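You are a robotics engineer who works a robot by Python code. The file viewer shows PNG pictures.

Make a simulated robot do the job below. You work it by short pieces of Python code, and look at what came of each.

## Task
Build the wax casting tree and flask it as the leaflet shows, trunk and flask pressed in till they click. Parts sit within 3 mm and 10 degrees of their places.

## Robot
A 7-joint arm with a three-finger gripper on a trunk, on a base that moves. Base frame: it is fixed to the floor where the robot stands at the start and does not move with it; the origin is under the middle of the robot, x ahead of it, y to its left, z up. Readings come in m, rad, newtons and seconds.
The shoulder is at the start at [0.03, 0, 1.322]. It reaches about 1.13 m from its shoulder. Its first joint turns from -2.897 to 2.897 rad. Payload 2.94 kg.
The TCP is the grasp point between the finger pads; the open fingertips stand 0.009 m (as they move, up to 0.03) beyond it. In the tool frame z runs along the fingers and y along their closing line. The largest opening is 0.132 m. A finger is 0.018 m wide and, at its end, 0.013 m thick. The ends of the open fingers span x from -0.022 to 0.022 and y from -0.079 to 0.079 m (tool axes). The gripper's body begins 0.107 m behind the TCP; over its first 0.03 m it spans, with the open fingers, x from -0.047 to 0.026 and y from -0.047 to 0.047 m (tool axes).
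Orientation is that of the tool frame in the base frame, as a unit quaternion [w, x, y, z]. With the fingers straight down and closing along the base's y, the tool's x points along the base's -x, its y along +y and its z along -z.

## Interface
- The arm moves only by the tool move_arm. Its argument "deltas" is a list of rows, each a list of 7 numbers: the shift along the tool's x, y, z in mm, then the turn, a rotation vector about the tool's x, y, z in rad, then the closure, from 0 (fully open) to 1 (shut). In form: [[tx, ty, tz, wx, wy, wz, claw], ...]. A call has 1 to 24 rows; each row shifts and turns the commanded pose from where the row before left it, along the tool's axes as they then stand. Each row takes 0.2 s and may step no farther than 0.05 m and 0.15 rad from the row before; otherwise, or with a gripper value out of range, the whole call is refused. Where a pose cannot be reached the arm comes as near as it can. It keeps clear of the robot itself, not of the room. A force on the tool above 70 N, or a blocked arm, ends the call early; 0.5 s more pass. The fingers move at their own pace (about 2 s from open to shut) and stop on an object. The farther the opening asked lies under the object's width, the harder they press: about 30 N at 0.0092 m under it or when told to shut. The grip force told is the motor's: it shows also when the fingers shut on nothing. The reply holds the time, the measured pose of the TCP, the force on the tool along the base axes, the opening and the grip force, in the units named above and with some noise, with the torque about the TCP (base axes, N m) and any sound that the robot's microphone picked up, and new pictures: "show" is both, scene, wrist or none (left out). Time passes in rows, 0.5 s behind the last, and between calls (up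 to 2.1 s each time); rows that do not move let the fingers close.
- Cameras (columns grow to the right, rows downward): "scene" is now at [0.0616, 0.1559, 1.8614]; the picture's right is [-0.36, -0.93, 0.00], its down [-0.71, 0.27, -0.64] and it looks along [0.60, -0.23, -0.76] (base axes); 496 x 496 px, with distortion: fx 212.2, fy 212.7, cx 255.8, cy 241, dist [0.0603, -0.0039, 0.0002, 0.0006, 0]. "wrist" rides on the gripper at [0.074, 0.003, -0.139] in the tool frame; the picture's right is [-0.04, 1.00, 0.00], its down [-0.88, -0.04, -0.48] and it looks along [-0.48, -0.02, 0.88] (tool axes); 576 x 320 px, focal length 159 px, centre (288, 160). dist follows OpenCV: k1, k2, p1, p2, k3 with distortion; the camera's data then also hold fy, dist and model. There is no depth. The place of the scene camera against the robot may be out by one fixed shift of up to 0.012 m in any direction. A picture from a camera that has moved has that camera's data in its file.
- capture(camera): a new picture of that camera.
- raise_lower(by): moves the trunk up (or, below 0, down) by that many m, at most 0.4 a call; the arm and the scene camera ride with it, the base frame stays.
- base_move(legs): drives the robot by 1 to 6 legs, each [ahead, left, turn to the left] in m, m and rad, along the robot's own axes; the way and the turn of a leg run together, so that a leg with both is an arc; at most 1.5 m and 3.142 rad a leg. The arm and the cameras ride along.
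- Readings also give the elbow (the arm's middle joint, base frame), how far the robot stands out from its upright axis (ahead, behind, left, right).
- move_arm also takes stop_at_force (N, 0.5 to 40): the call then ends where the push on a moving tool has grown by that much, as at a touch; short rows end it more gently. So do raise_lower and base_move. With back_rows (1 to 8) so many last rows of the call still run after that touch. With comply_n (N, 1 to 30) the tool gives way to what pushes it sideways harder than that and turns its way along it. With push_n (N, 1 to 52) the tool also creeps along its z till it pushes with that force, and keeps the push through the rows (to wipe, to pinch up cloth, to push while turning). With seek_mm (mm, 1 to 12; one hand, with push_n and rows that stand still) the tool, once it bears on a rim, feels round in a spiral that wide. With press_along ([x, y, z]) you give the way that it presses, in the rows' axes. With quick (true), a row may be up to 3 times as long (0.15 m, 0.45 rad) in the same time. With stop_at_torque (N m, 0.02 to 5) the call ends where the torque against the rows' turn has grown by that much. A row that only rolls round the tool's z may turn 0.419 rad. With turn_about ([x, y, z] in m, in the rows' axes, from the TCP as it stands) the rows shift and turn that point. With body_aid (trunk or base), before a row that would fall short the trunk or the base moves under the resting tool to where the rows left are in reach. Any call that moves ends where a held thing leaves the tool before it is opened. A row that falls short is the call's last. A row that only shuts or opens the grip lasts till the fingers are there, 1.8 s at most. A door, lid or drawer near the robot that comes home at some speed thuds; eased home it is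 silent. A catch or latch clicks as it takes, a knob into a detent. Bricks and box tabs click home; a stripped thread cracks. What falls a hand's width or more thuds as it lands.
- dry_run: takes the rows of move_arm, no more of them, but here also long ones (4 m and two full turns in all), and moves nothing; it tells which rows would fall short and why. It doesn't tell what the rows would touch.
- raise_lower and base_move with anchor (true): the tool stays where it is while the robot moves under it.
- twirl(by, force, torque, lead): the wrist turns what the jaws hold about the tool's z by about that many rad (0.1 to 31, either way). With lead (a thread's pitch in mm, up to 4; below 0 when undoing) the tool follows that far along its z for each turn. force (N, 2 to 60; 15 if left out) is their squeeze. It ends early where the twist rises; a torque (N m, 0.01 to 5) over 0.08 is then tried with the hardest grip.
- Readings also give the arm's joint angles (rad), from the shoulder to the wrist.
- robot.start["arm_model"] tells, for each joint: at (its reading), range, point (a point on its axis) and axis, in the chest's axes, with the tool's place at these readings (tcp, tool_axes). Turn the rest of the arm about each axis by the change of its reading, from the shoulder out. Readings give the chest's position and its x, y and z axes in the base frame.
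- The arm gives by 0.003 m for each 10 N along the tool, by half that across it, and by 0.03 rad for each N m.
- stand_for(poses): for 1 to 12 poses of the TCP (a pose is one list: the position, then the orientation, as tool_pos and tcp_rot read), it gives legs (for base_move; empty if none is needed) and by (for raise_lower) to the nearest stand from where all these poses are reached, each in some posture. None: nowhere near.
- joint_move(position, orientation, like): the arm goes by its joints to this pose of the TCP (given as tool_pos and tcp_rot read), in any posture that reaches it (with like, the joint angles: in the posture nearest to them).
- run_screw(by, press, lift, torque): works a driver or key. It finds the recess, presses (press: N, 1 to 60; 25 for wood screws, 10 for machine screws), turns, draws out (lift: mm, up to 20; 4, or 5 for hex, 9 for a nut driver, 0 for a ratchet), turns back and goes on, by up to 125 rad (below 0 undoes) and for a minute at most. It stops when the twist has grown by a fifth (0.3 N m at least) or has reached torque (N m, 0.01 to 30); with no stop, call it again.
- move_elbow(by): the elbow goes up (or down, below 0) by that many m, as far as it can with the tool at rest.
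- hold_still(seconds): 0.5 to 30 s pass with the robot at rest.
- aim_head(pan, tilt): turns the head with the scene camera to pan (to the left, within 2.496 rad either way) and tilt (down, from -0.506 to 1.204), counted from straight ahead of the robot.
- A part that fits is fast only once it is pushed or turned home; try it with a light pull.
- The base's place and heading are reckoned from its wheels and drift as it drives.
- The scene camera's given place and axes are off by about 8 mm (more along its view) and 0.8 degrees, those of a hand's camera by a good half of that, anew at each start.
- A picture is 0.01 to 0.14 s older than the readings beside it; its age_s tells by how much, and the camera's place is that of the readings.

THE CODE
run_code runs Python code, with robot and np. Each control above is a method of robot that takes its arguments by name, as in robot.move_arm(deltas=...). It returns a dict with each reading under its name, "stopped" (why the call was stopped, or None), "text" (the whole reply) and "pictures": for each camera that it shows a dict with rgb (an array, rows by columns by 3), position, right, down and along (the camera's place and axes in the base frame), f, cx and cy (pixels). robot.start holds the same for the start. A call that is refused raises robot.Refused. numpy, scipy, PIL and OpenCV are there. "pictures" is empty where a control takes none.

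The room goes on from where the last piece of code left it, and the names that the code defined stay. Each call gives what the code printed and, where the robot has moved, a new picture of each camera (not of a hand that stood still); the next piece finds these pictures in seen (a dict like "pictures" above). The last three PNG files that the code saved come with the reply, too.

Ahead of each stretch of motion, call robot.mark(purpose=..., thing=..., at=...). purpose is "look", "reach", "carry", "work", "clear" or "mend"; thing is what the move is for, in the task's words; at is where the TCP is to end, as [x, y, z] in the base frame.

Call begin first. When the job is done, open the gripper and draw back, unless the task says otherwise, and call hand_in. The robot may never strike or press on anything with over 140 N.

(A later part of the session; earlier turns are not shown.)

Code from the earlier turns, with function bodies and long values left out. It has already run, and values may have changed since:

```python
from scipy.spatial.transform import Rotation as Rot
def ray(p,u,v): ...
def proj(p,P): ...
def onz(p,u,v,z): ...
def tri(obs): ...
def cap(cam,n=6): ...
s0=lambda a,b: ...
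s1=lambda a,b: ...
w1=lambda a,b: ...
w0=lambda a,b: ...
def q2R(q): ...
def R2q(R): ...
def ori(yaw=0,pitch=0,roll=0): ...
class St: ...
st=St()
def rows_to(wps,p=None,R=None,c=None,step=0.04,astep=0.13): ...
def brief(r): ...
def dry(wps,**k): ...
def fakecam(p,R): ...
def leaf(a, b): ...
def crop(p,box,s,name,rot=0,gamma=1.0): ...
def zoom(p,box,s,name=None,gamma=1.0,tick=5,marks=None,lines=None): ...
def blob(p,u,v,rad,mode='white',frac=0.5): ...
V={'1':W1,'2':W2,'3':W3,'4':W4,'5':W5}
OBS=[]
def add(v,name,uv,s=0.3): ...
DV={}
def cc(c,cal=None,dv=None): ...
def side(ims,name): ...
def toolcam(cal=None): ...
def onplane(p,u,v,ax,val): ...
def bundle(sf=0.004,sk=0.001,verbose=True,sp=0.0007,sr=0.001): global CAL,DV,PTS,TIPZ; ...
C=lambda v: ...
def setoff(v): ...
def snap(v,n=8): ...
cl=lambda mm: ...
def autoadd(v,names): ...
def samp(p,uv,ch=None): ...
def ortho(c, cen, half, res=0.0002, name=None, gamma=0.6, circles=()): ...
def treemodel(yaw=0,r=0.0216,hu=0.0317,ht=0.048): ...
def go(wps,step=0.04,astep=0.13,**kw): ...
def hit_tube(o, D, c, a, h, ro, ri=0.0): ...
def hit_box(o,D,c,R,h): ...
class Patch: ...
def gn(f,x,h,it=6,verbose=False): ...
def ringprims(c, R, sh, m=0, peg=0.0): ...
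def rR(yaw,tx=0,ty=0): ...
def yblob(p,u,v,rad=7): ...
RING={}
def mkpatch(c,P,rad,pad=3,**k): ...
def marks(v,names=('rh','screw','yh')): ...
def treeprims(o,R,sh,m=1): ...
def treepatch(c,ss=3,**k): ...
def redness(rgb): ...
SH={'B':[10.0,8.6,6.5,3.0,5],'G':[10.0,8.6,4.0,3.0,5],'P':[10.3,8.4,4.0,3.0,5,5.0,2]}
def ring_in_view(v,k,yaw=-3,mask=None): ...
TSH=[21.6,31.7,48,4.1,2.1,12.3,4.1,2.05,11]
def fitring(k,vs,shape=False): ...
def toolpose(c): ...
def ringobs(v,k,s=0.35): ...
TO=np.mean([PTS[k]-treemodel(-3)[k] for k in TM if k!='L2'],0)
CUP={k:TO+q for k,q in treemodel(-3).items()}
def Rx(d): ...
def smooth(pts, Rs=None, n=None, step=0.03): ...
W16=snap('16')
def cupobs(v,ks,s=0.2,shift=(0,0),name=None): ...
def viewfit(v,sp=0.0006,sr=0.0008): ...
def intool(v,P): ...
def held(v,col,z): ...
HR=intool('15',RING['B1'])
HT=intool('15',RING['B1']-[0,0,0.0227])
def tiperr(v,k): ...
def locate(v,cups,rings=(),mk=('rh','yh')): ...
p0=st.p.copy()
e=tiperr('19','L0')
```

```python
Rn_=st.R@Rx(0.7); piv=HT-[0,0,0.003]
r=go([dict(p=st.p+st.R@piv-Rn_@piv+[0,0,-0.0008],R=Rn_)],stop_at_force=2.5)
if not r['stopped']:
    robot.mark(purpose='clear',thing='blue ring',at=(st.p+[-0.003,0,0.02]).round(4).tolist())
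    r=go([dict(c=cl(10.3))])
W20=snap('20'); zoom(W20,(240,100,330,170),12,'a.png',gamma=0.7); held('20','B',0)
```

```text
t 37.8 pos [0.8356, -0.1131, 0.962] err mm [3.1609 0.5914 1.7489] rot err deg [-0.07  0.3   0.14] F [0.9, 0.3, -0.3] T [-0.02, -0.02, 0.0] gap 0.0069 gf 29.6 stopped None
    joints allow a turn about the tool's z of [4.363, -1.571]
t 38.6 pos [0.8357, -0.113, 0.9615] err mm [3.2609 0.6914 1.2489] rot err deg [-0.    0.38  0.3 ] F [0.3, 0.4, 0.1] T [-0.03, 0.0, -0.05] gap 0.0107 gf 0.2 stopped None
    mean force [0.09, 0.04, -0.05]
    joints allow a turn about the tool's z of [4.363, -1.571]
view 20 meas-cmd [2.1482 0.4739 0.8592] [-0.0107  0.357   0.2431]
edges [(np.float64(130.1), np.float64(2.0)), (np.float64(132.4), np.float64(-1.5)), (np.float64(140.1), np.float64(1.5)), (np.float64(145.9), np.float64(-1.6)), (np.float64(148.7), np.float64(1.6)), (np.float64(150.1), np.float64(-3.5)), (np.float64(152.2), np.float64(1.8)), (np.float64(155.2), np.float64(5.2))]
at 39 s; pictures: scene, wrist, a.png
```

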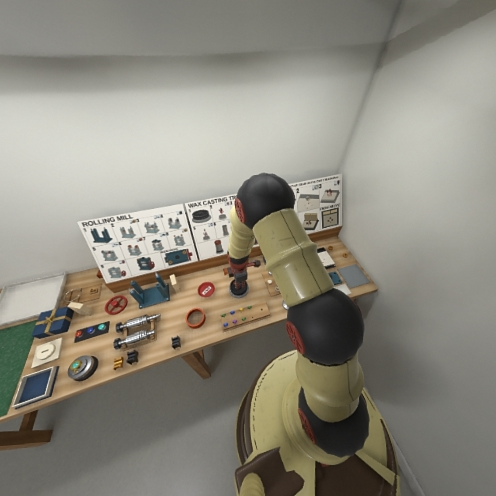

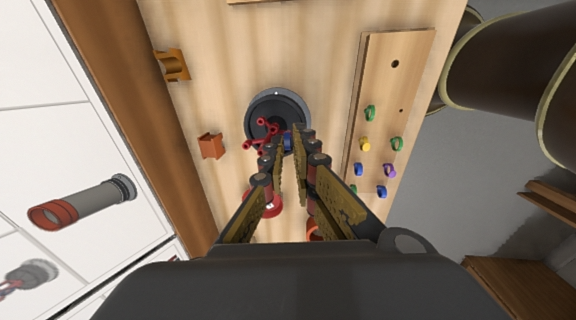

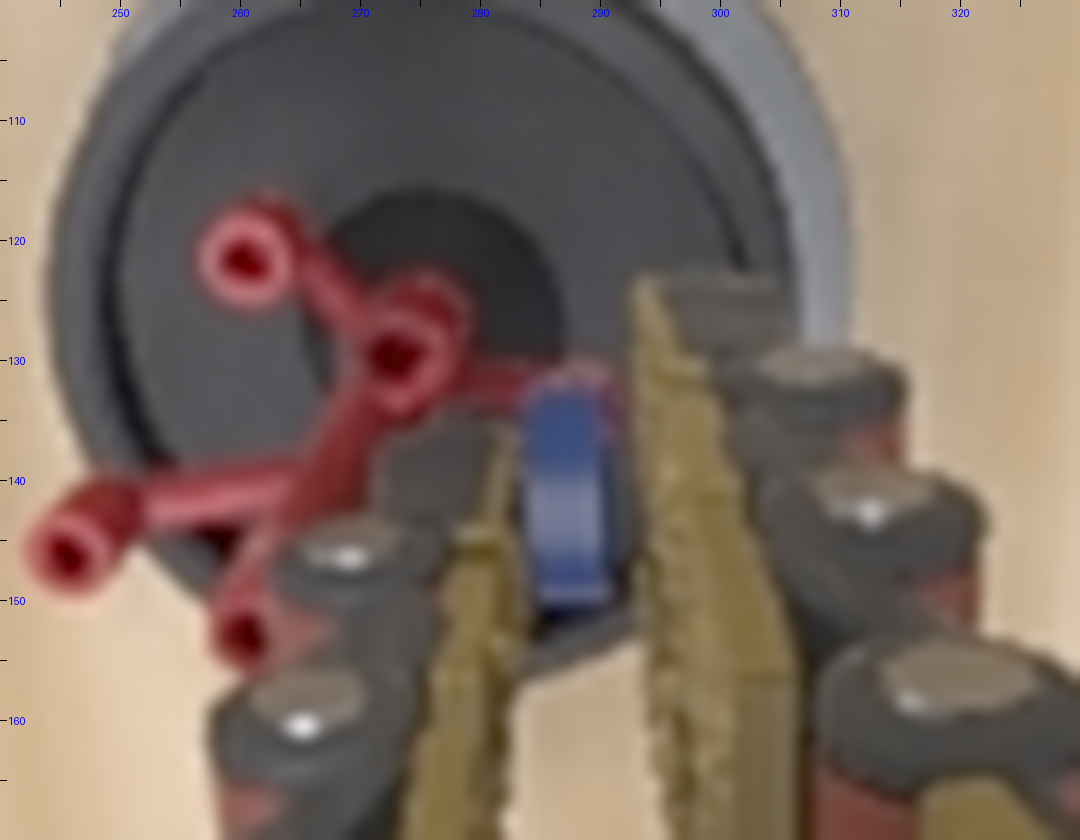

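```python
def over_ring(k,yaw,first,lift=0.03,n=None,h=0.009,open_mm=19,off=(0.0013,0.0002,0.0008),thing=None):
    a=st.p+np.array(first); Ra=st.R.copy(); Rb=ori(yaw)
    y0=np.degrees(np.arctan2(-Ra[1,0],-Ra[0,0])); tilt=Rot.from_matrix(ori(y0).T@Ra).as_rotvec()
    Rs=lambda e:ori(y0+(yaw-y0)*e)@Rot.from_rotvec(tilt*(1-e)).as_matrix()
    tg=RING[k]+[0,0,0.033+h]-np.array(off)
    n=n or max(9,int(np.ceil(np.radians(abs(yaw-y0))*1.34/0.148)))
    w=[dict(p=a,n=3)]+smooth([a,a+[0,0,lift],tg+[0,0,0.11],tg],Rs,n=n)+[dict(n=1)]
    w[2]['c']=cl(open_mm)
    return w
def show(w): print([(np.array(x['p'])*1000).round().astype(int).tolist() for x in w if 'p' in x])
w=over_ring('B2',87.1,[0,0,0.03],lift=0.02); show(w)
r=go(w[:1]); W21=snap('21')
robot.mark(purpose='reach',thing='blue ring',at=(RING['B2']+[0,0,0.033]).round(4).tolist())
r=go(w[1:]); W22=snap('22')
zoom(W21,(240,95,330,165),12,'a.png',gamma=0.7)
zoom(W22,(110,40,330,190),6,'b.png',gamma=0.8,marks=[proj(cc(W22),CUP[k]) for k in CUP]+[proj(cc(W22),RING['B2']),proj(cc(W22),CUP['L0']+[0,0,0.0137])])
```

```text
[[832, -114, 990], [827, -110, 998], [814, -100, 1004], [797, -87, 1006], [777, -73, 1001], [759, -59, 988], [747, -50, 969], [741, -46, 948], [739, -44, 931], [739, -44, 920]]
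t 39.5 pos [0.8334, -0.1116, 0.9914] err mm [0.9609 2.0914 1.1489] rot err deg [0.   0.21 0.14] F [-0.4, 0.6, 0.3] T [0.02, 0.02, 0.01] gap 0.0107 gf 0.0 stopped None
    joints allow a turn about the tool's z of [4.363, -1.571]
view 21 meas-cmd [1.2084 1.2575 1.0917] [-0.0333  0.2379  0.1479]
t 41.9 pos [0.7398, -0.0446, 0.921] err mm [ 1.0756 -0.5358  0.5   ] rot err deg [-0.16  0.17 -0.02] F [-0.1, 0.5, 0.4] T [0.01, -0.01, -0.02] gap 0.0182 gf 0.1 stopped None
    joints allow a turn about the tool's z of [4.189, -1.745]
view 22 meas-cmd [ 0.7008 -1.0452  1.141 ] [-0.2001  0.1235  0.02  ]
at 42 s; pictures: scene, wrist, a.png, b.png
```

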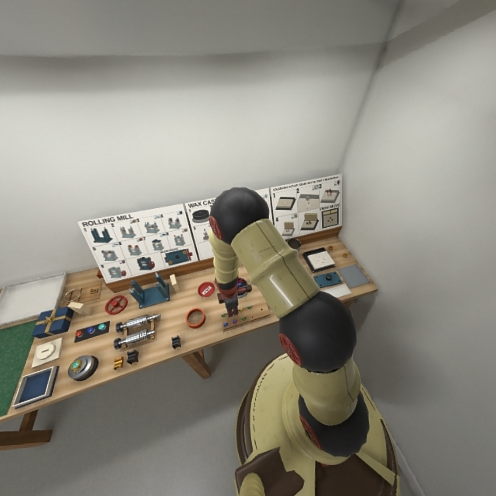

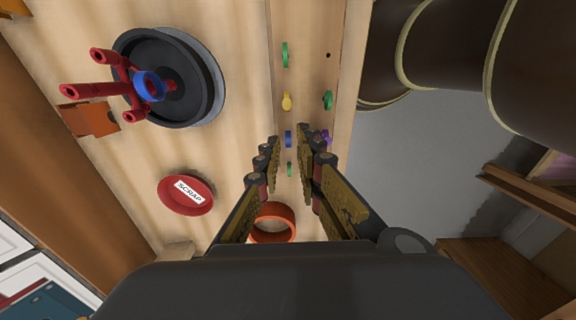

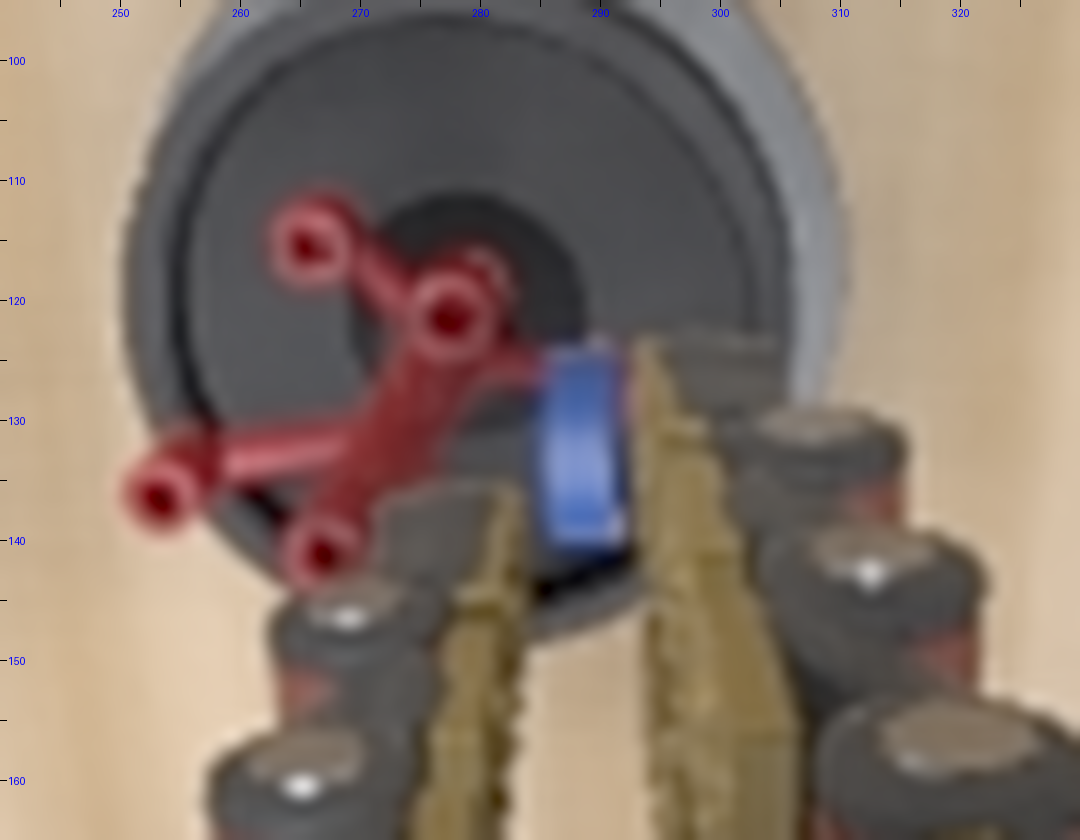

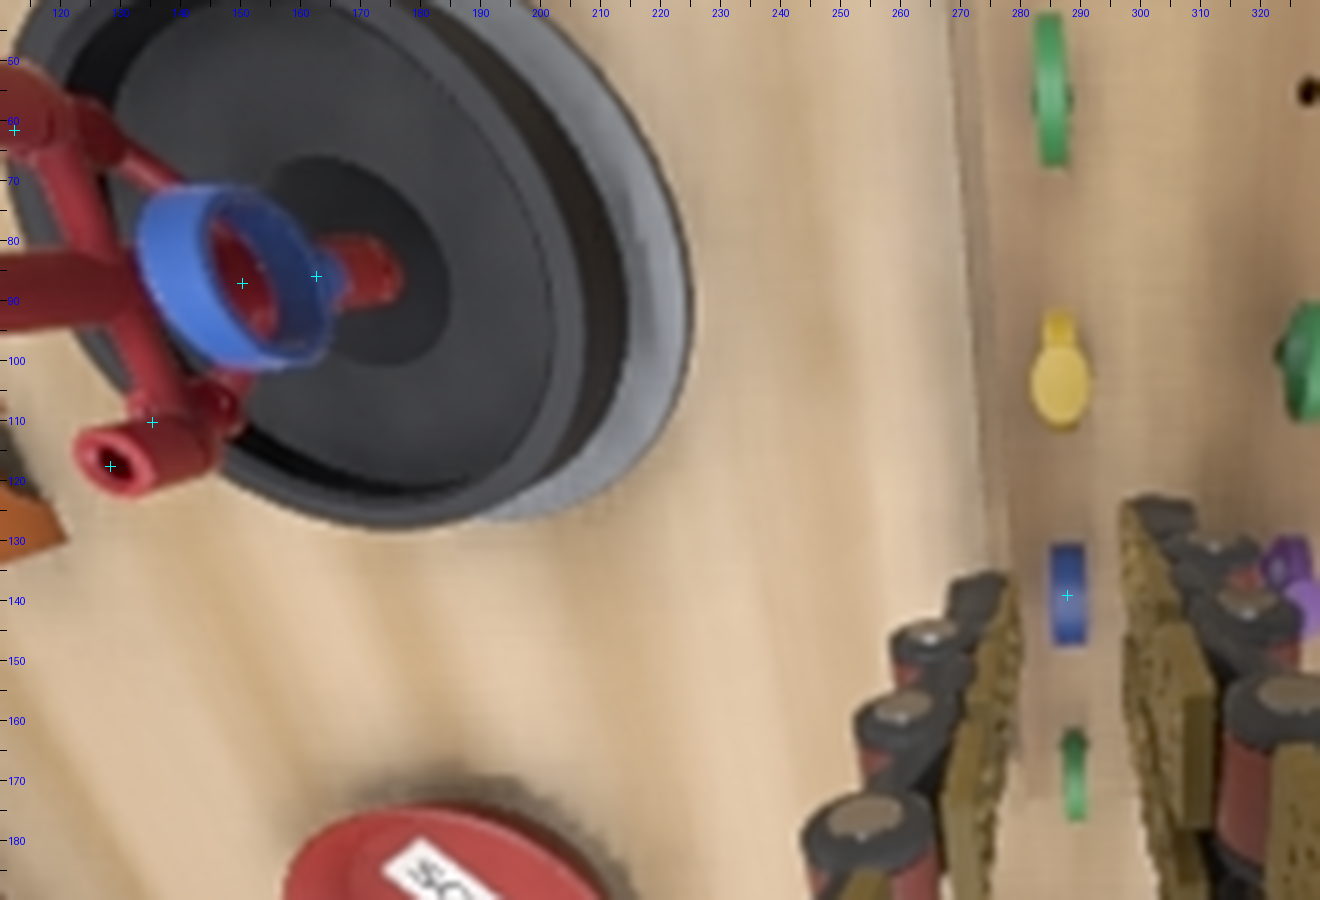

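```python
PTS['h1']=onz(C('16'),*blob(W16,396.7,107.8,4,'dark'),0.8656)
def register(v,cups,rings=(),mk=()):
    marks(v,mk)
    for k in rings: ringobs(v,k,0.35)
    if any(o[0]==v for o in OBS): viewfit(v)
    if cups: cupobs(v,cups,name='c.png'); viewfit(v)
register('21',['L1','U2','U0','T'],['G1','G2'],('rh','yh','h1'))
register('22',['U1','U2','T'],['G1','G2','B2','G3'],('h1',))
AZ=dict(L0=177,L1=297,L2=57,U0=-3,U1=117,U2=237,T=-3)
PLACED={}
def seated(k,col,vs,name='a.png'):
    P0=CUP[k]+[0,0,0.0137]; ps=[]
    for v in vs:
        c=C(v); th=np.linspace(0,6.28,24); R_=rR(AZ[k]); uv=proj(c,np.concatenate([P0+np.stack([0*th+s,0.01*np.cos(th),0.01*np.sin(th)],1)@R_.T for s in(-.003,.003)]))
        ps.append(Patch(c,c['rgb'],(*(uv.min(0)-2),*(uv.max(0)+2)),ss=4))
    others=sum([ringprims(*q,m=2+'BGP'.index(cl_)) for kk,(cl_,q) in PLACED.items() if kk!=k],[])
    pr=lambda x:ringprims(P0+x[:3]/1000,rR(AZ[k]+x[3]),SH[col])+treeprims(TO,rR(-3),TSH)+others
    x,rms,sd=gn(lambda x:np.concatenate([p.res(pr(x)) for p in ps]),[0,0,0,0],[.25,.25,.25,1.5],it=6)
    print(k,'offset mm / yaw deg',x.round(2),'rms',round(rms,1),sd.round(2)); PLACED[k]=(col,(P0+x[:3]/1000,rR(AZ[k]+x[3]),SH[col]))
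    side([p.show(pr(x),10) for p in ps],name)
for k in SH: SH[k][4]=3.7
seated('L0','B',['21','22'])
t,yw=ring_in_view('22','B2')
```

```text
21 rh [384.3  64.6] [0.11 0.06] True
21 yh [359.7 138.8] [-0.09  0.25] True
21 h1 [390.6 106.2] [0.1  0.39] True
dv [-0.02 -0.23 -0.19 -0.03 -0.06  0.09] res {'rh': [-0.08, 0.14], 'yh': [0.1, -0.06], 'h1': [-0.08, -0.19], 'G1': [0.06, -0.01], 'G2': [0.02, -0.05]}
off [1.1918 1.0302 0.8979] [-0.0349  0.2345  0.1533]
21 L1 [265.85 115.7 ] [-0.15  0.15] 2.6
21 U2 [277.54 121.48] [-0.2  -0.05] 3.8
21 U0 [253.34 136.8 ] [-0.07  0.46] 2.9
21 T [267.26 141.35] [-0.04  0.06] 3.8
dv [-0.1  -0.29 -0.41  0.01  0.01 -0.17] res {'rh': [-0.11, 0.16], 'yh': [0.08, 0.02], 'h1': [-0.09, -0.15], 'G1': [0.03, 0.04], 'G2': [0.01, 0.01], 'L1': [0.05, -0.06], 'U2': [0.1, 0.15], 'U0': [-0.04, -0.34], 'T': [-0.07, 0.06]}
off [1.1036 0.9684 0.6776] [-0.0329  0.2383  0.1381]
22 h1 [328.3  55.3] [ 0.54 -0.17] True
dv [ 0.42  0.22  0.21  0.04 -0.05  0.07] res {'h1': [-0.16, -0.1], 'G1': [0.01, 0.01], 'G2': [-0.0, -0.04], 'B2': [0.11, 0.12], 'G3': [-0.1, 0.18]}
off [ 1.1183 -0.829   1.3504] [-0.198   0.1207  0.0242]
22 U1 [129.26 117.61] [0.27 0.23] 5.9
22 U2 [98.2  56.06] [0.07 0.11] 5.2
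22 T [70.37 92.22] [0.79 0.09] 5.8
dv [ 0.45  0.16  0.38  0.22 -0.09 -0.14] res {'h1': [-0.18, -0.05], 'G1': [0.03, 0.08], 'G2': [-0.02, -0.03], 'B2': [0.14, 0.1], 'G3': [-0.07, 0.13], 'U1': [0.02, -0.17], 'U2': [0.3, 0.07], 'T': [-0.32, 0.04]}
off [ 1.1476 -0.8815  1.5224] [-0.1877  0.1185  0.0117]
L0 offset mm / yaw deg [-0.77 -0.06  1.68  1.36] rms 5.4 [0.07 0.03 0.09 0.26]
B2 fit [740.1982 -43.9283  -3.6588] 2.7336352742742793 tool mm [-1.1768 -0.3557 42.7181]
at 42 s; pictures: a.png, c.png
```

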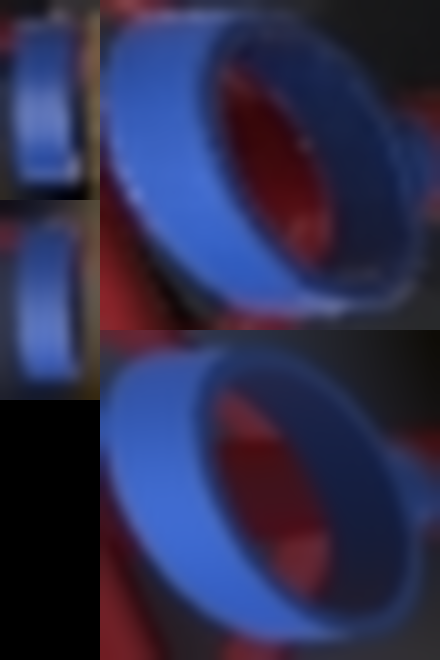

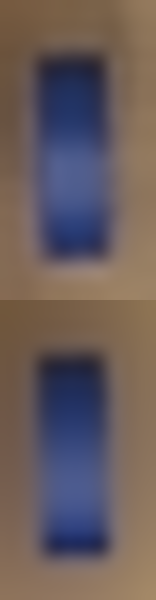

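```python
print(tri([(C(v),*[o[2:4] for o in OBS if o[:2]==(v,'h1')][0]) for v in('21','22')]))
print(tri([(C(o[0]),*o[2:4]) for o in OBS if o[1]=='rh' and o[0] in DV]), PTS['rc'])
def circ(c,P,r): th=np.linspace(0,6.283,60); return proj(c,np.array(P)+np.stack([r*np.cos(th),r*np.sin(th),0*th],1))
c=C('22')
side([zoom(W22,(145,68,185,106),20,gamma=0.7),zoom(W22,(145,68,185,106),20,gamma=0.7,lines=[circ(c,CUP['L0'],0.0041),circ(c,CUP['L0']-[0,0,0.0123],0.0041)])],'a.png')
c=C('21')
side([zoom(W21,(350,95,400,150),16,lines=[circ(c,np.r_[RING[k][:2],0.8656],0.003) for k in('G1','G2')]),zoom(W21,(350,95,400,150),16)],'b.png')
```

```text
(array([ 0.6916, -0.1259,  0.8659]), [0.0001, 0.0001])
(array([ 0.7106, -0.1812,  0.8656]), [0.0001, 0.0001, 0.0003, 0.0004, 0.0001, 0.0001, 0.0001, 0.0001, 0.0, 0.0002, 0.0001, 0.0001]) [ 0.7433 -0.2128  0.8638]
at 42 s; pictures: a.png, b.png
```

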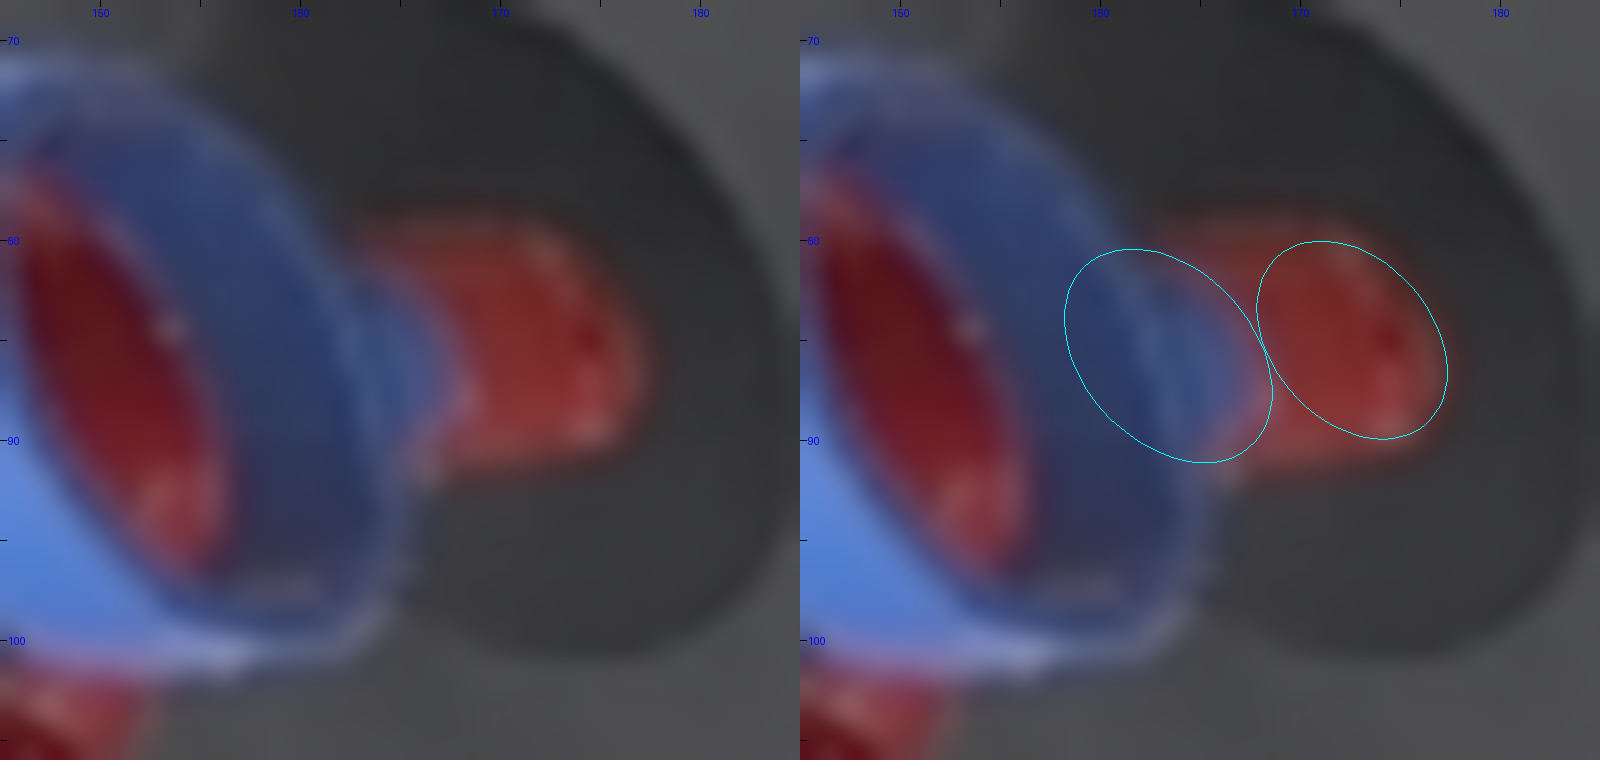

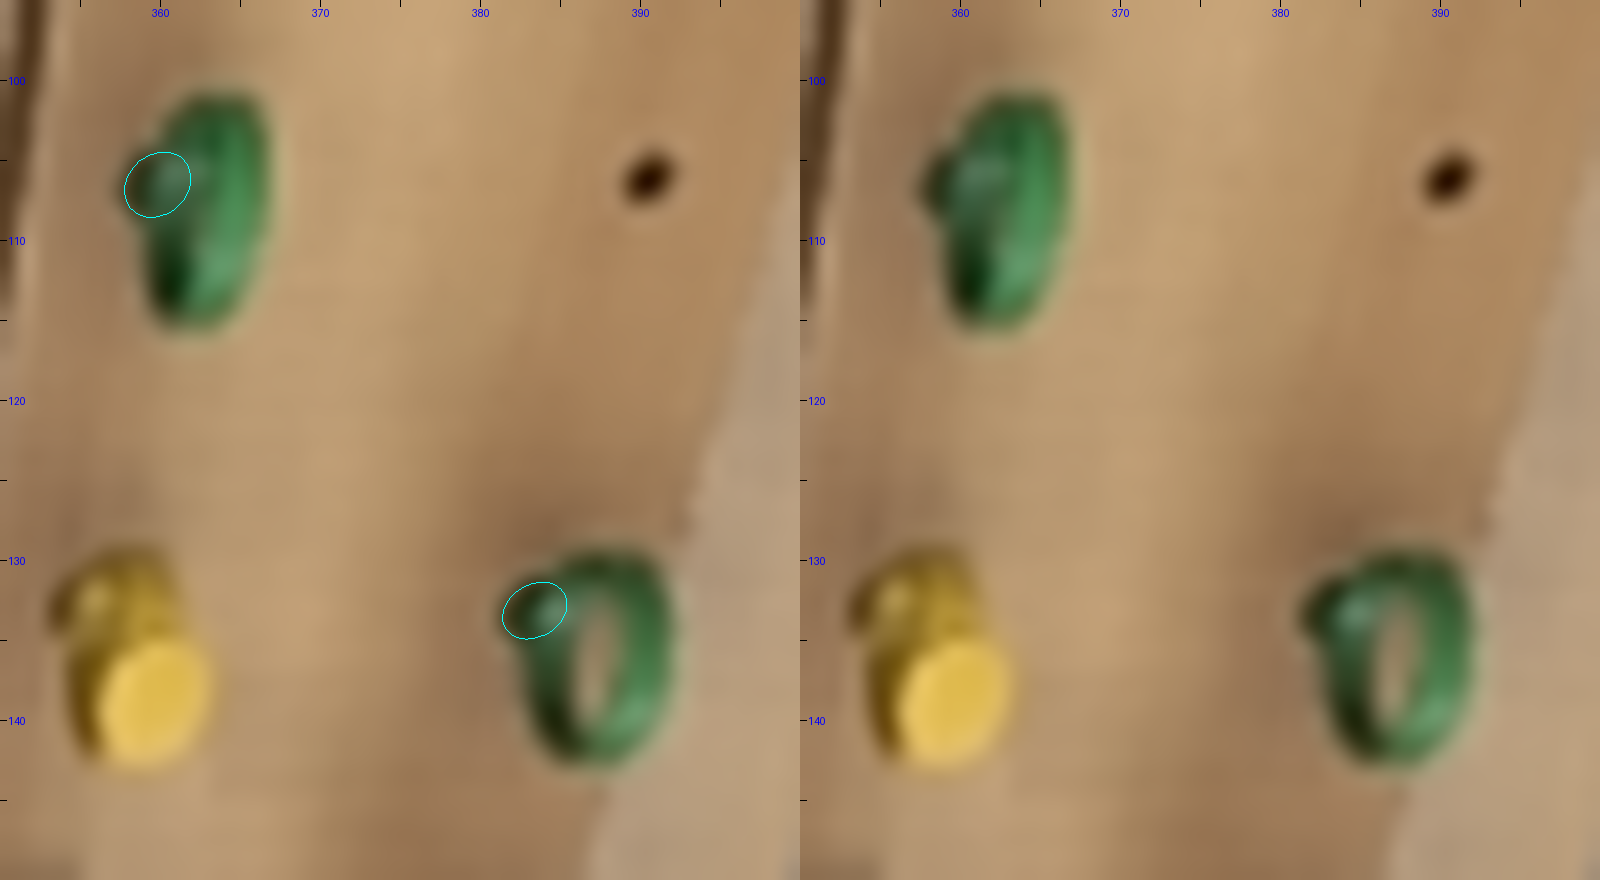

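```python
def pinch(k,t,v,rings,mk,zc=0.033,pre=14):
    r=go([dict(p=st.p+st.R@np.array([t[0],t[1],t[2]-zc]),n=3,c=cl(pre))],stop_at_force=6)
    assert not r['stopped']
    snap(v+'a'); register(v+'a',[],rings,mk); t,yw=ring_in_view(v+'a',k)
    d=np.array([t[0],t[1],t[2]-zc]); assert np.abs(d).max()<0.0025,d
    w=[dict(c=1.0)]
    if abs(d[1])>0.0004 or np.abs(d).max()>0.001: w=[dict(p=st.p+st.R@d,c=1.0)]+[dict(n=3)]
    r=go(w); W=snap(v); register(v,[],[q for q in rings if q!=k],mk)
    print('ring in tool',intool(v,RING[k])*1000); held(v,k[0],zc)
    zoom(W,(265,115,315,170),14,'a.png',marks=[proj(C(v),RING[k])],gamma=0.7)
pinch('B2',t,'23',['G1','G2','B2'],('h1',))
```

```text
t 42.8 pos [0.7399, -0.0431, 0.9114] err mm [ 0.7609 -0.1931  0.6181] rot err deg [-0.24  0.25 -0.02] F [0.1, -0.1, 0.4] T [-0.01, 0.03, 0.02] gap 0.0137 gf 0.1 stopped None
    joints allow a turn about the tool's z of [4.189, -1.745]
view 23a meas-cmd [ 1.6278 -1.0618  0.3756] [-0.2628  0.2012 -0.0032]
23a h1 [331.1  52. ] [-0.38 -0.79] True
dv [-0.54  0.77  0.15  0.05  0.01  0.04] res {'h1': [-0.19, -0.09], 'G1': [0.11, 0.14], 'G2': [0.16, -0.06], 'B2': [0.12, 0.25]}
off [ 1.0862 -0.2896  0.5265] [-0.2601  0.2019 -0.0011]
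B2 fit [739.9396 -44.1151  -7.3698] 5.727179606569833 tool mm [ 0.7811  0.1336 32.0131]
t 43.8 pos [0.7401, -0.0428, 0.9113] err mm [0.9609 0.1069 0.5181] rot err deg [-0.24  0.25 -0.02] F [0.7, 0.2, 0.3] T [-0.01, 0.01, 0.02] gap 0.0069 gf 29.6 stopped None
    mean force [0.24, 0.28, -0.34]
    joints allow a turn about the tool's z of [4.189, -1.745]
view 23 meas-cmd [ 1.8305 -0.7659  0.2454] [-0.285   0.2204 -0.0028]
23 h1 [331.4  51.7] [-0.33 -0.78] True
dv [-0.47  0.67 -0.01  0.05  0.02 -0.03] res {'h1': [-0.13, -0.01], 'G1': [0.11, 0.13], 'G2': [0.19, 0.02]}
off [ 1.3578 -0.0965  0.2331] [-0.2824  0.2214 -0.0048]
ring in tool [ 0.7213  0.3138 31.7204]
edges [(np.float64(132.1), np.float64(-2.8)), (np.float64(139.9), np.float64(1.2)), (np.float64(145.8), np.float64(-1.3)), (np.float64(149.9), np.float64(5.1))]
at 44 s; pictures: scene, wrist, c.png, a.png
```

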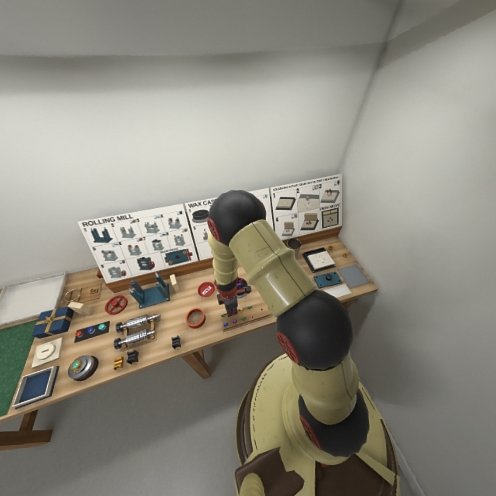

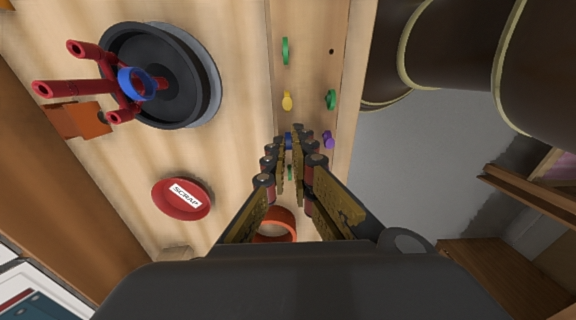

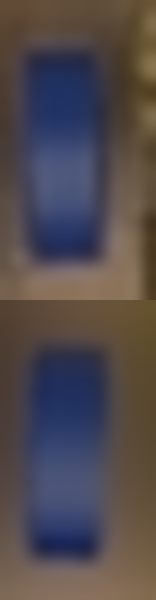

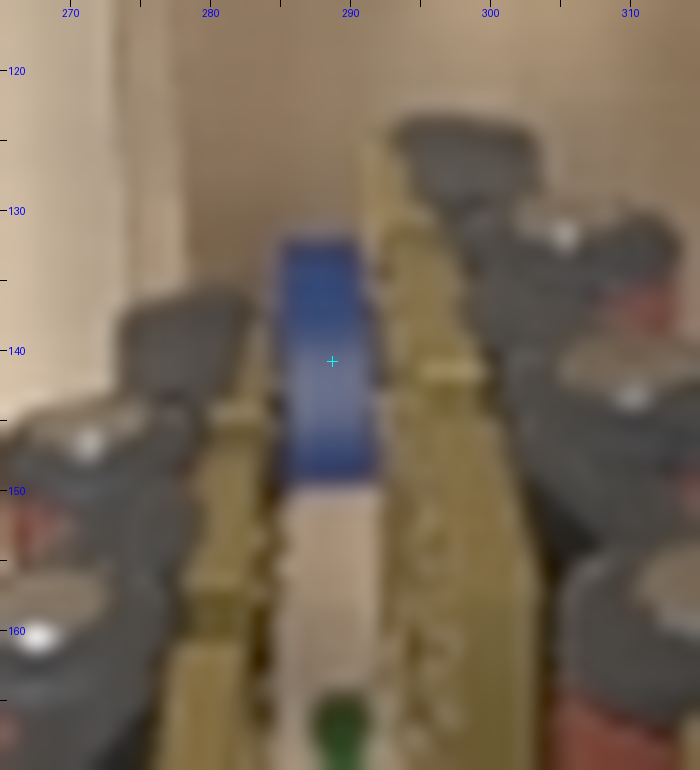

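```python
HR=np.array([0.00062,0,0.0318]); HT=HR+intool('23',RING['B2']-[0,0,0.0227])-intool('23',RING['B2']); HT[1]=0
def handpts(g,ring=True):
    P=[]
    for xs,s in (((-9,0,9),-1),((-22,-13,-4,4,13,22),1)):
        for x in xs:
            for z in np.arange(-40,29,2.):
                th=max(13.2,12.5+np.sqrt(max(0,6.5**2-(z-0.7)**2)),12.5+np.sqrt(max(0,7.5**2-(z+26.5)**2)))
                P+=[[x,s*(g/2+y),z+0.6] for y in(0,6,th)]
    if ring:
        P+=[HR*1000+[10*np.cos(a),y,10*np.sin(a)] for a in np.linspace(0,6.28,16) for y in(-g/2,g/2)]+[HT*1000-[0,0,z] for z in(0,4,8)]
    return np.array(P,float)/1000
def sdist(P,prims):
    D=np.full(len(P),9.)
    for m,kind,c,a,h,ro,ri in prims:
        q=P-c; z=q@a; rr=np.linalg.norm(q-z[:,None]*a,axis=1); d1=rr-ro; d2=np.abs(z)-h
        D=np.minimum(D,np.minimum(np.maximum(d1,d2),0)+np.hypot(np.maximum(d1,0),np.maximum(d2,0)))
    return D
def world(): return treeprims(TO,rR(-3),TSH)+sum([ringprims(*q) for _,q in PLACED.values()],[])
def clear(w,g,ring=True,off=(0.0015,0.0005,0.0005)):
    H=handpts(g,ring); p=st.p;R=st.R; out=[]; Wd=world()
    for x in w:
        p=np.array(x.get('p',p));R=x.get('R',R); out.append(round(sdist(p+off+H@R.T,Wd).min()*1000,1))
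    print('clearance',np.array(out)); return min(out)
def to_cup(k,yaw,tilt,hover=0.005,off=(0.0015,0.0005,0.0004),out=0.05,up=0.035,lift=0.075,n=None):
    a=st.p+[0,0,0.013]; y0=np.degrees(np.arctan2(-st.R[1,0],-st.R[0,0])); Rt=ori(yaw)@Rx(tilt)
    rad=np.array([np.cos(np.radians(AZ[k])),np.sin(np.radians(AZ[k])),0])
    tg=CUP[k]+[0,0,hover]-Rt@HT-np.array(off); pre=tg+rad*out*0.04+[0,0,0.004]
    n=n or max(9,int(np.ceil(np.radians(abs(yaw-y0))*1.34/0.147)))
    return [dict(p=a,n=2)]+smooth([a,a+[0,0,lift],pre+rad*out+[0,0,up],pre],lambda e:ori(y0+(yaw-y0)*e)@Rx(tilt*e),n=n)+[dict(p=tg,n=2)]
w=to_cup('L2',-33,7,out=0.06); show(w); m=clear(w,6.9); dry(w)
assert m>2
robot.mark(purpose='carry',thing='blue ring',at=(w[-1]['p']-[0,0,0.01]).round(4).tolist())
r=go(w); W=snap('24')
zoom(W,(240,100,330,170),12,'a.png',marks=[proj(cc(W),CUP[k]) for k in CUP],gamma=0.7)
```

```text
[[739, -43, 924], [739, -43, 928], [740, -43, 935], [743, -43, 942], [747, -43, 950], [754, -43, 958], [762, -43, 966], [773, -43, 973], [784, -44, 979], [796, -45, 984], [809, -46, 988], [822, -47, 990], [835, -49, 992], [848, -52, 993], [860, -56, 993], [870, -61, 991], [878, -67, 988], [881, -74, 984], [881, -81, 980], [879, -86, 976], [878, -89, 974], [876, -91, 970]]
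clearance [89.6 89.2 88.5 87.2 85.1 82.4 77.  70.8 61.7 52.5 44.4 38.  33.8 31.  28.8 26.3 23.5 19.3 14.1  9.2  6.5  4.1]
24 every row is in reach
t 48.9 pos [0.8782, -0.0914, 0.9712] err mm [ 1.9552 -0.2955  1.134 ] rot err deg [-0.13  0.13  0.3 ] F [1.1, -0.5, -0.4] T [0.04, -0.02, -0.03] gap 0.0069 gf 30.4 stopped None
    joints allow a turn about the tool's z of [2.094, -3.84]
view 24 meas-cmd [2.13   0.2772 0.3234] [-0.123   0.1332  0.2487]
at 49 s; pictures: scene, wrist, a.png
```

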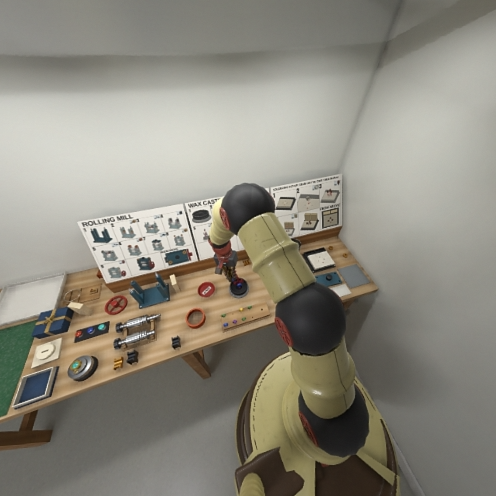

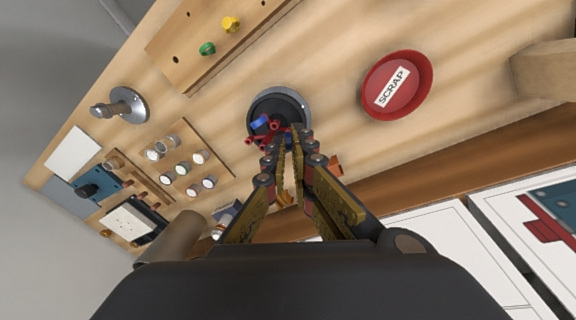

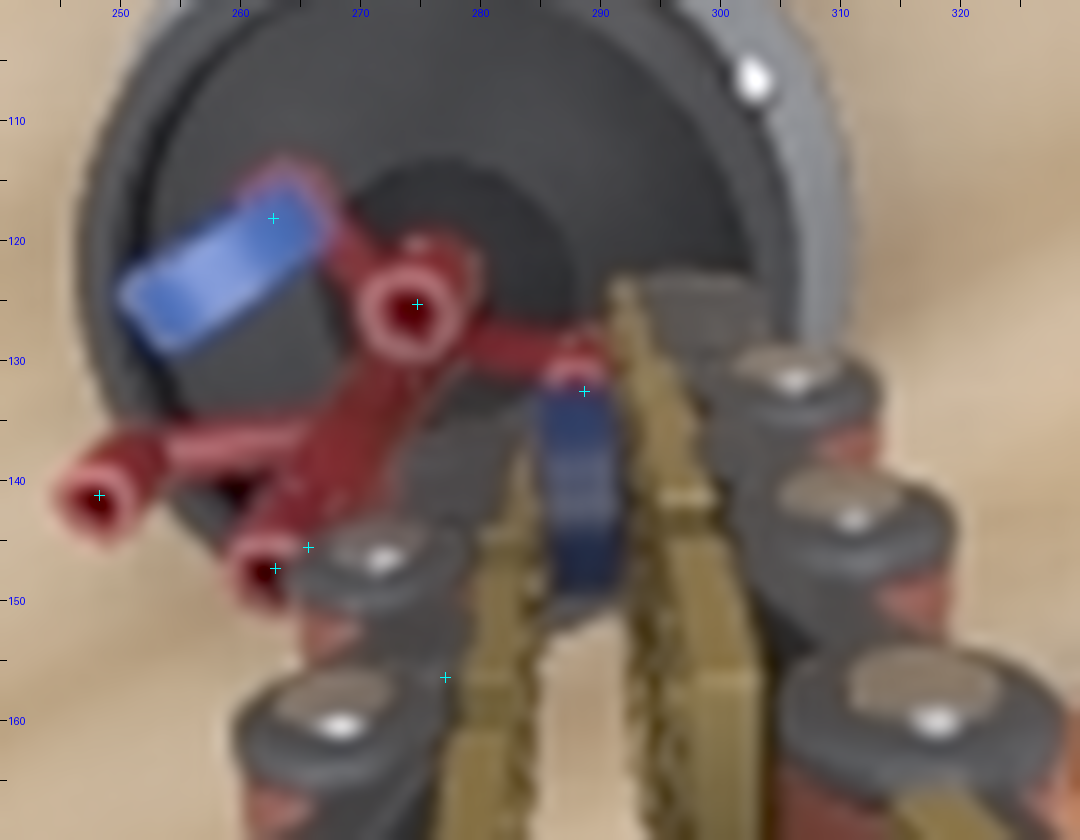

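```python
register('24',['U1','U2'],['G1'],('rh','yh','h1')); e=tiperr('24','L2'); held('24','B',0)
print(intool('24',CUP['L2'])*1000,HT*1000)
c=C('24'); zoom(V['24'],(268,118,300,145),28,'a.png',lines=[circ(c,CUP[k],0.0041) for k in('L2','U1')],gamma=0.7)
seated('L0','B',['21','22','24'],'b.png')
```

```text
24 rh [175.7  59.8] [-0.72  0.92] True
24 yh [227.8  22.2] [0.32 0.69] True
24 h1 [188.4  14.2] [-0.82  0.86] True
dv [-0.46  0.78 -0.53  0.28 -0.14 -0.24] res {'rh': [0.34, -0.21], 'yh': [-0.78, 0.18], 'h1': [0.39, -0.08], 'G1': [0.12, -0.33]}
off [ 1.672   1.0541 -0.2018] [-0.1069  0.1254  0.2352]
24 U1 [274.27 126.1 ] [-0.12 -0.16] 4.7
24 U2 [248.09 142.14] [ 0.16 -0.01] 3.9
dv [-0.4   0.77 -0.39  0.3  -0.16 -0.34] res {'rh': [0.38, -0.23], 'yh': [-0.77, 0.17], 'h1': [0.42, -0.08], 'G1': [0.14, -0.35], 'U1': [0.12, 0.08], 'U2': [-0.15, -0.07]}
off [ 1.7254  1.0503 -0.0684] [-0.106   0.1241  0.229 ]
cup - tip (base mm) [-0.13 -0.43 -4.55]
edges [(np.float64(129.9), np.float64(3.0)), (np.float64(131.5), np.float64(-2.9)), (np.float64(143.5), np.float64(-1.6)), (np.float64(149.8), np.float64(1.8)), (np.float64(152.2), np.float64(4.7))]
[ 0.3743  0.1353 59.0686] [ 0.5038  0.     54.4996]
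L0 offset mm / yaw deg [-0.34 -0.09  1.18  0.78] rms 5.7 [0.05 0.03 0.07 0.25]
at 49 s; pictures: c.png, a.png, b.png
```

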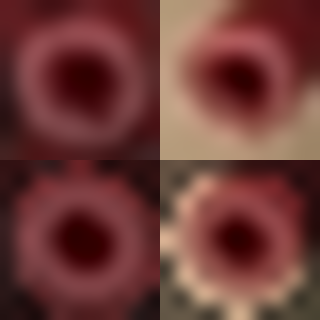

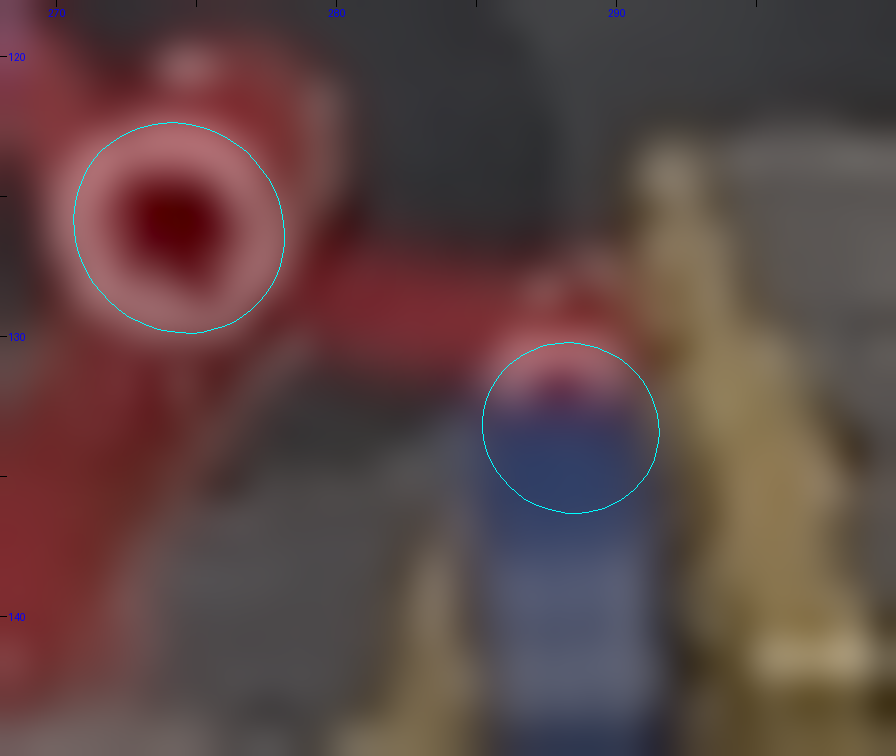

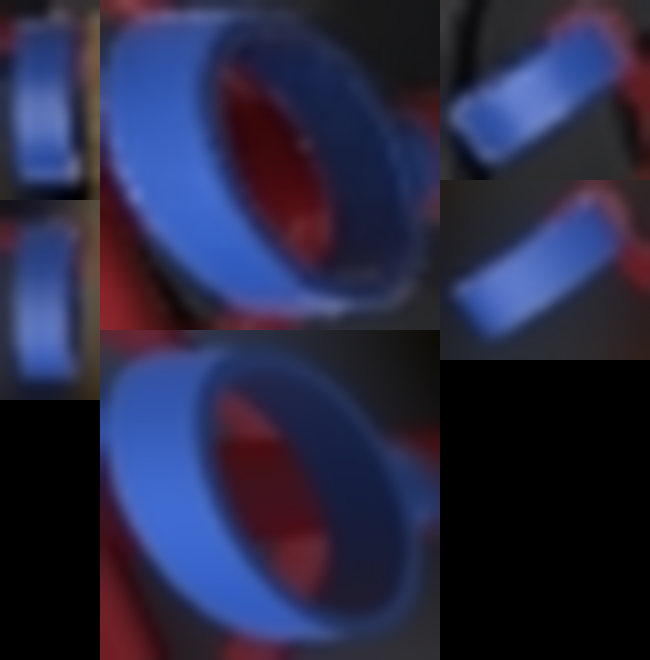

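```python
def insert(e,depth,f=2.5):
    p0=st.p.copy(); n=int(np.ceil((0.0012+depth)/0.0011))
    return go([dict(p=p0+e+[0,0,0.0012],n=2),dict(p=p0+e-[0,0,depth],n=n),dict(n=2)],stop_at_force=f)
r=insert(e+[-0.0001,-0.0001,0],0.0052)
snap('25'); register('25',['U1','U2'],['G1'],('rh','h1')); e=tiperr('25','L2'); held('25','B',0); print('T',intool('25',CUP['T'])*1000)
clear([{}],10.7,False,st.off)
zoom(V['25'],(240,100,330,170),12,'a.png',marks=[proj(C('25'),CUP[k]) for k in CUP],gamma=0.7)
```

```text
t 51.3 pos [0.8766, -0.0909, 0.9614] err mm [0.5849 0.7383 1.0844] rot err deg [-0.28  0.05  0.17] F [0.5, -1.1, 0.2] T [-0.04, -0.05, 0.02] gap 0.0069 gf 29.9 stopped stopped in row 10: the force on the tool changed by as much as was asked; the commanded pose now lies on the row's line, as far along as the tool got
    mean force [1.41, -1.2, 2.33]
    joints allow a turn about the tool's z of [2.094, -3.84]
    stopped in row 10 the force on the tool changed by as much as was asked; the commanded pose now lies on the row's line, as far along as the tool got
view 25 meas-cmd [1.6114 0.9916 0.8145] [-0.2443 -0.0146  0.227 ]
25 rh [170.9  59.1] [-0.63  0.37] True
25 h1 [183.6  11.5] [-0.56  0.29] True
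dv [-0.02  0.6  -0.34  0.13 -0.11 -0.13] res {'rh': [0.18, -0.05], 'h1': [0.04, 0.05], 'G1': [-0.0, -0.17]}
off [1.5937 1.5938 0.4787] [-0.2368 -0.0209  0.2195]
25 U1 [272.78 128.84] [-0.07 -0.21] 5.9
25 U2 [245.68 145.19] [ 0.35 -0.24] 3.6
dv [ 0.07  0.52 -0.07  0.2  -0.22 -0.34] res {'rh': [0.28, -0.12], 'h1': [0.14, 0.01], 'G1': [0.09, -0.25], 'U1': [0.13, 0.02], 'U2': [-0.26, 0.06]}
off [1.6786 1.507  0.7399] [-0.233  -0.0269  0.2075]
cup - tip (base mm) [ 0.01 -0.24  4.39]
edges [(np.float64(129.2), np.float64(1.5)), (np.float64(132.0), np.float64(-1.4)), (np.float64(137.9), np.float64(1.0)), (np.float64(143.6), np.float64(-1.7)), (np.float64(154.7), np.float64(4.9))]
T [  0.3113 -28.1752   5.2452]
clearance [0.7]
at 51 s; pictures: scene, wrist, c.png, a.png
```

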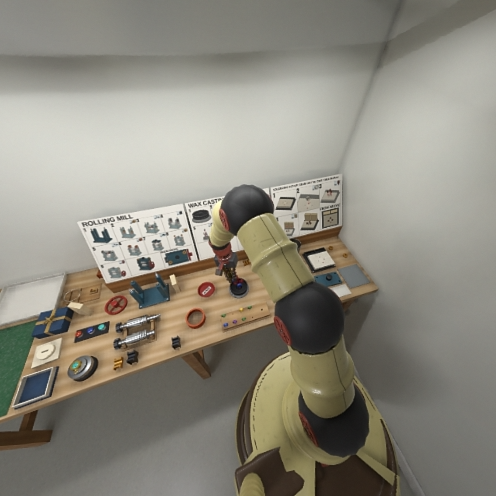

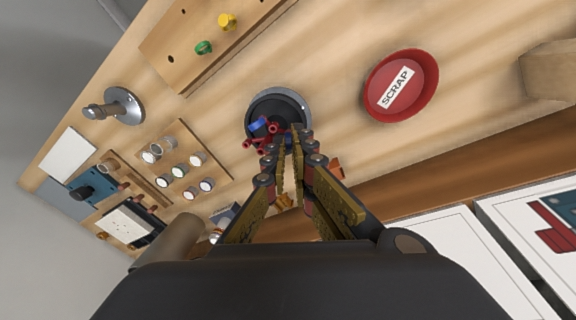

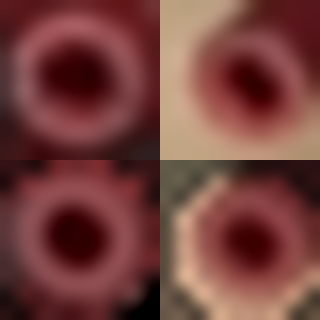

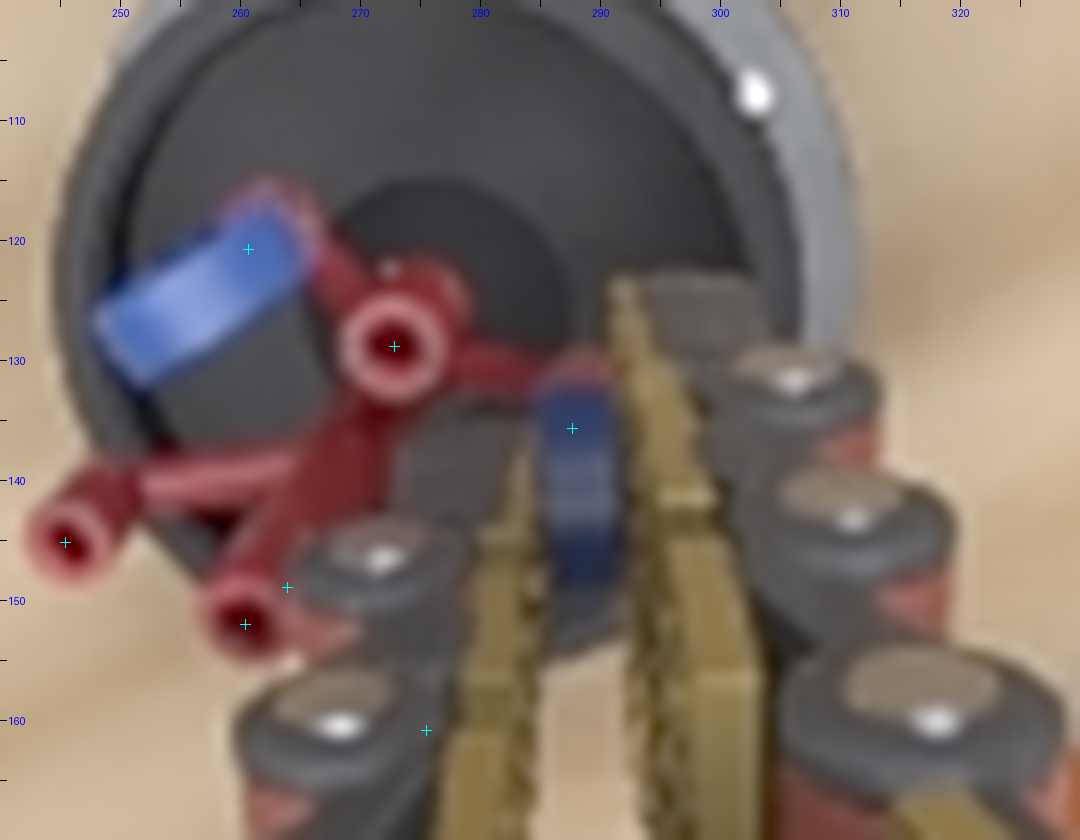

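```python
r=go([dict(p=st.p+[0.00025,-0.0003,-0.0007],n=2),dict(n=2)],stop_at_force=4)
snap('26'); register('26',['U1','U2'],['G1'],('rh','h1')); e=tiperr('26','L2'); held('26','B',0); print('T',intool('26',CUP['T'])*1000)
clear([{}],10.7,False,st.off)
```

```text
t 52.2 pos [0.8789, -0.0912, 0.9615] err mm [2.6349 0.7383 1.8844] rot err deg [-0.28  0.05  0.17] F [0.7, -0.7, 2.0] T [-0.02, -0.02, -0.02] gap 0.0069 gf 30.0 stopped None
    mean force [0.66, -0.6, 0.11]
    joints allow a turn about the tool's z of [2.094, -3.84]
view 26 meas-cmd [2.4833 0.7658 0.3785] [-0.1848  0.0717  0.2065]
26 rh [170.1  58.6] [-0.44  0.85] True
26 h1 [182.9  10.7] [-0.24  0.92] True
dv [-0.47  0.8  -0.21  0.16 -0.02 -0.19] res {'rh': [0.26, -0.08], 'h1': [0.01, 0.02], 'G1': [-0.1, -0.27]}
off [2.0162 1.5692 0.1721] [-0.1759  0.0706  0.1955]
26 U1 [272.72 128.83] [0.22 0.17] 5.4
26 U2 [245.26 145.42] [0.44 0.21] 3.5
dv [-0.73  0.57 -0.44  0.2  -0.24 -0.28] res {'rh': [0.34, -0.03], 'h1': [0.12, 0.02], 'G1': [0.04, -0.23], 'U1': [0.07, -0.01], 'U2': [-0.21, -0.04]}
off [ 1.7552  1.3348 -0.0642] [-0.1731  0.058   0.1906]
cup - tip (base mm) [-0.24  0.18  5.89]
edges [(np.float64(129.2), np.float64(1.6)), (np.float64(132.1), np.float64(-1.4)), (np.float64(143.5), np.float64(-1.6)), (np.float64(154.8), np.float64(4.8))]
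T [  0.829  -28.1454   3.7235]
clearance [0.5]
at 52 s; pictures: scene, wrist, c.png
```

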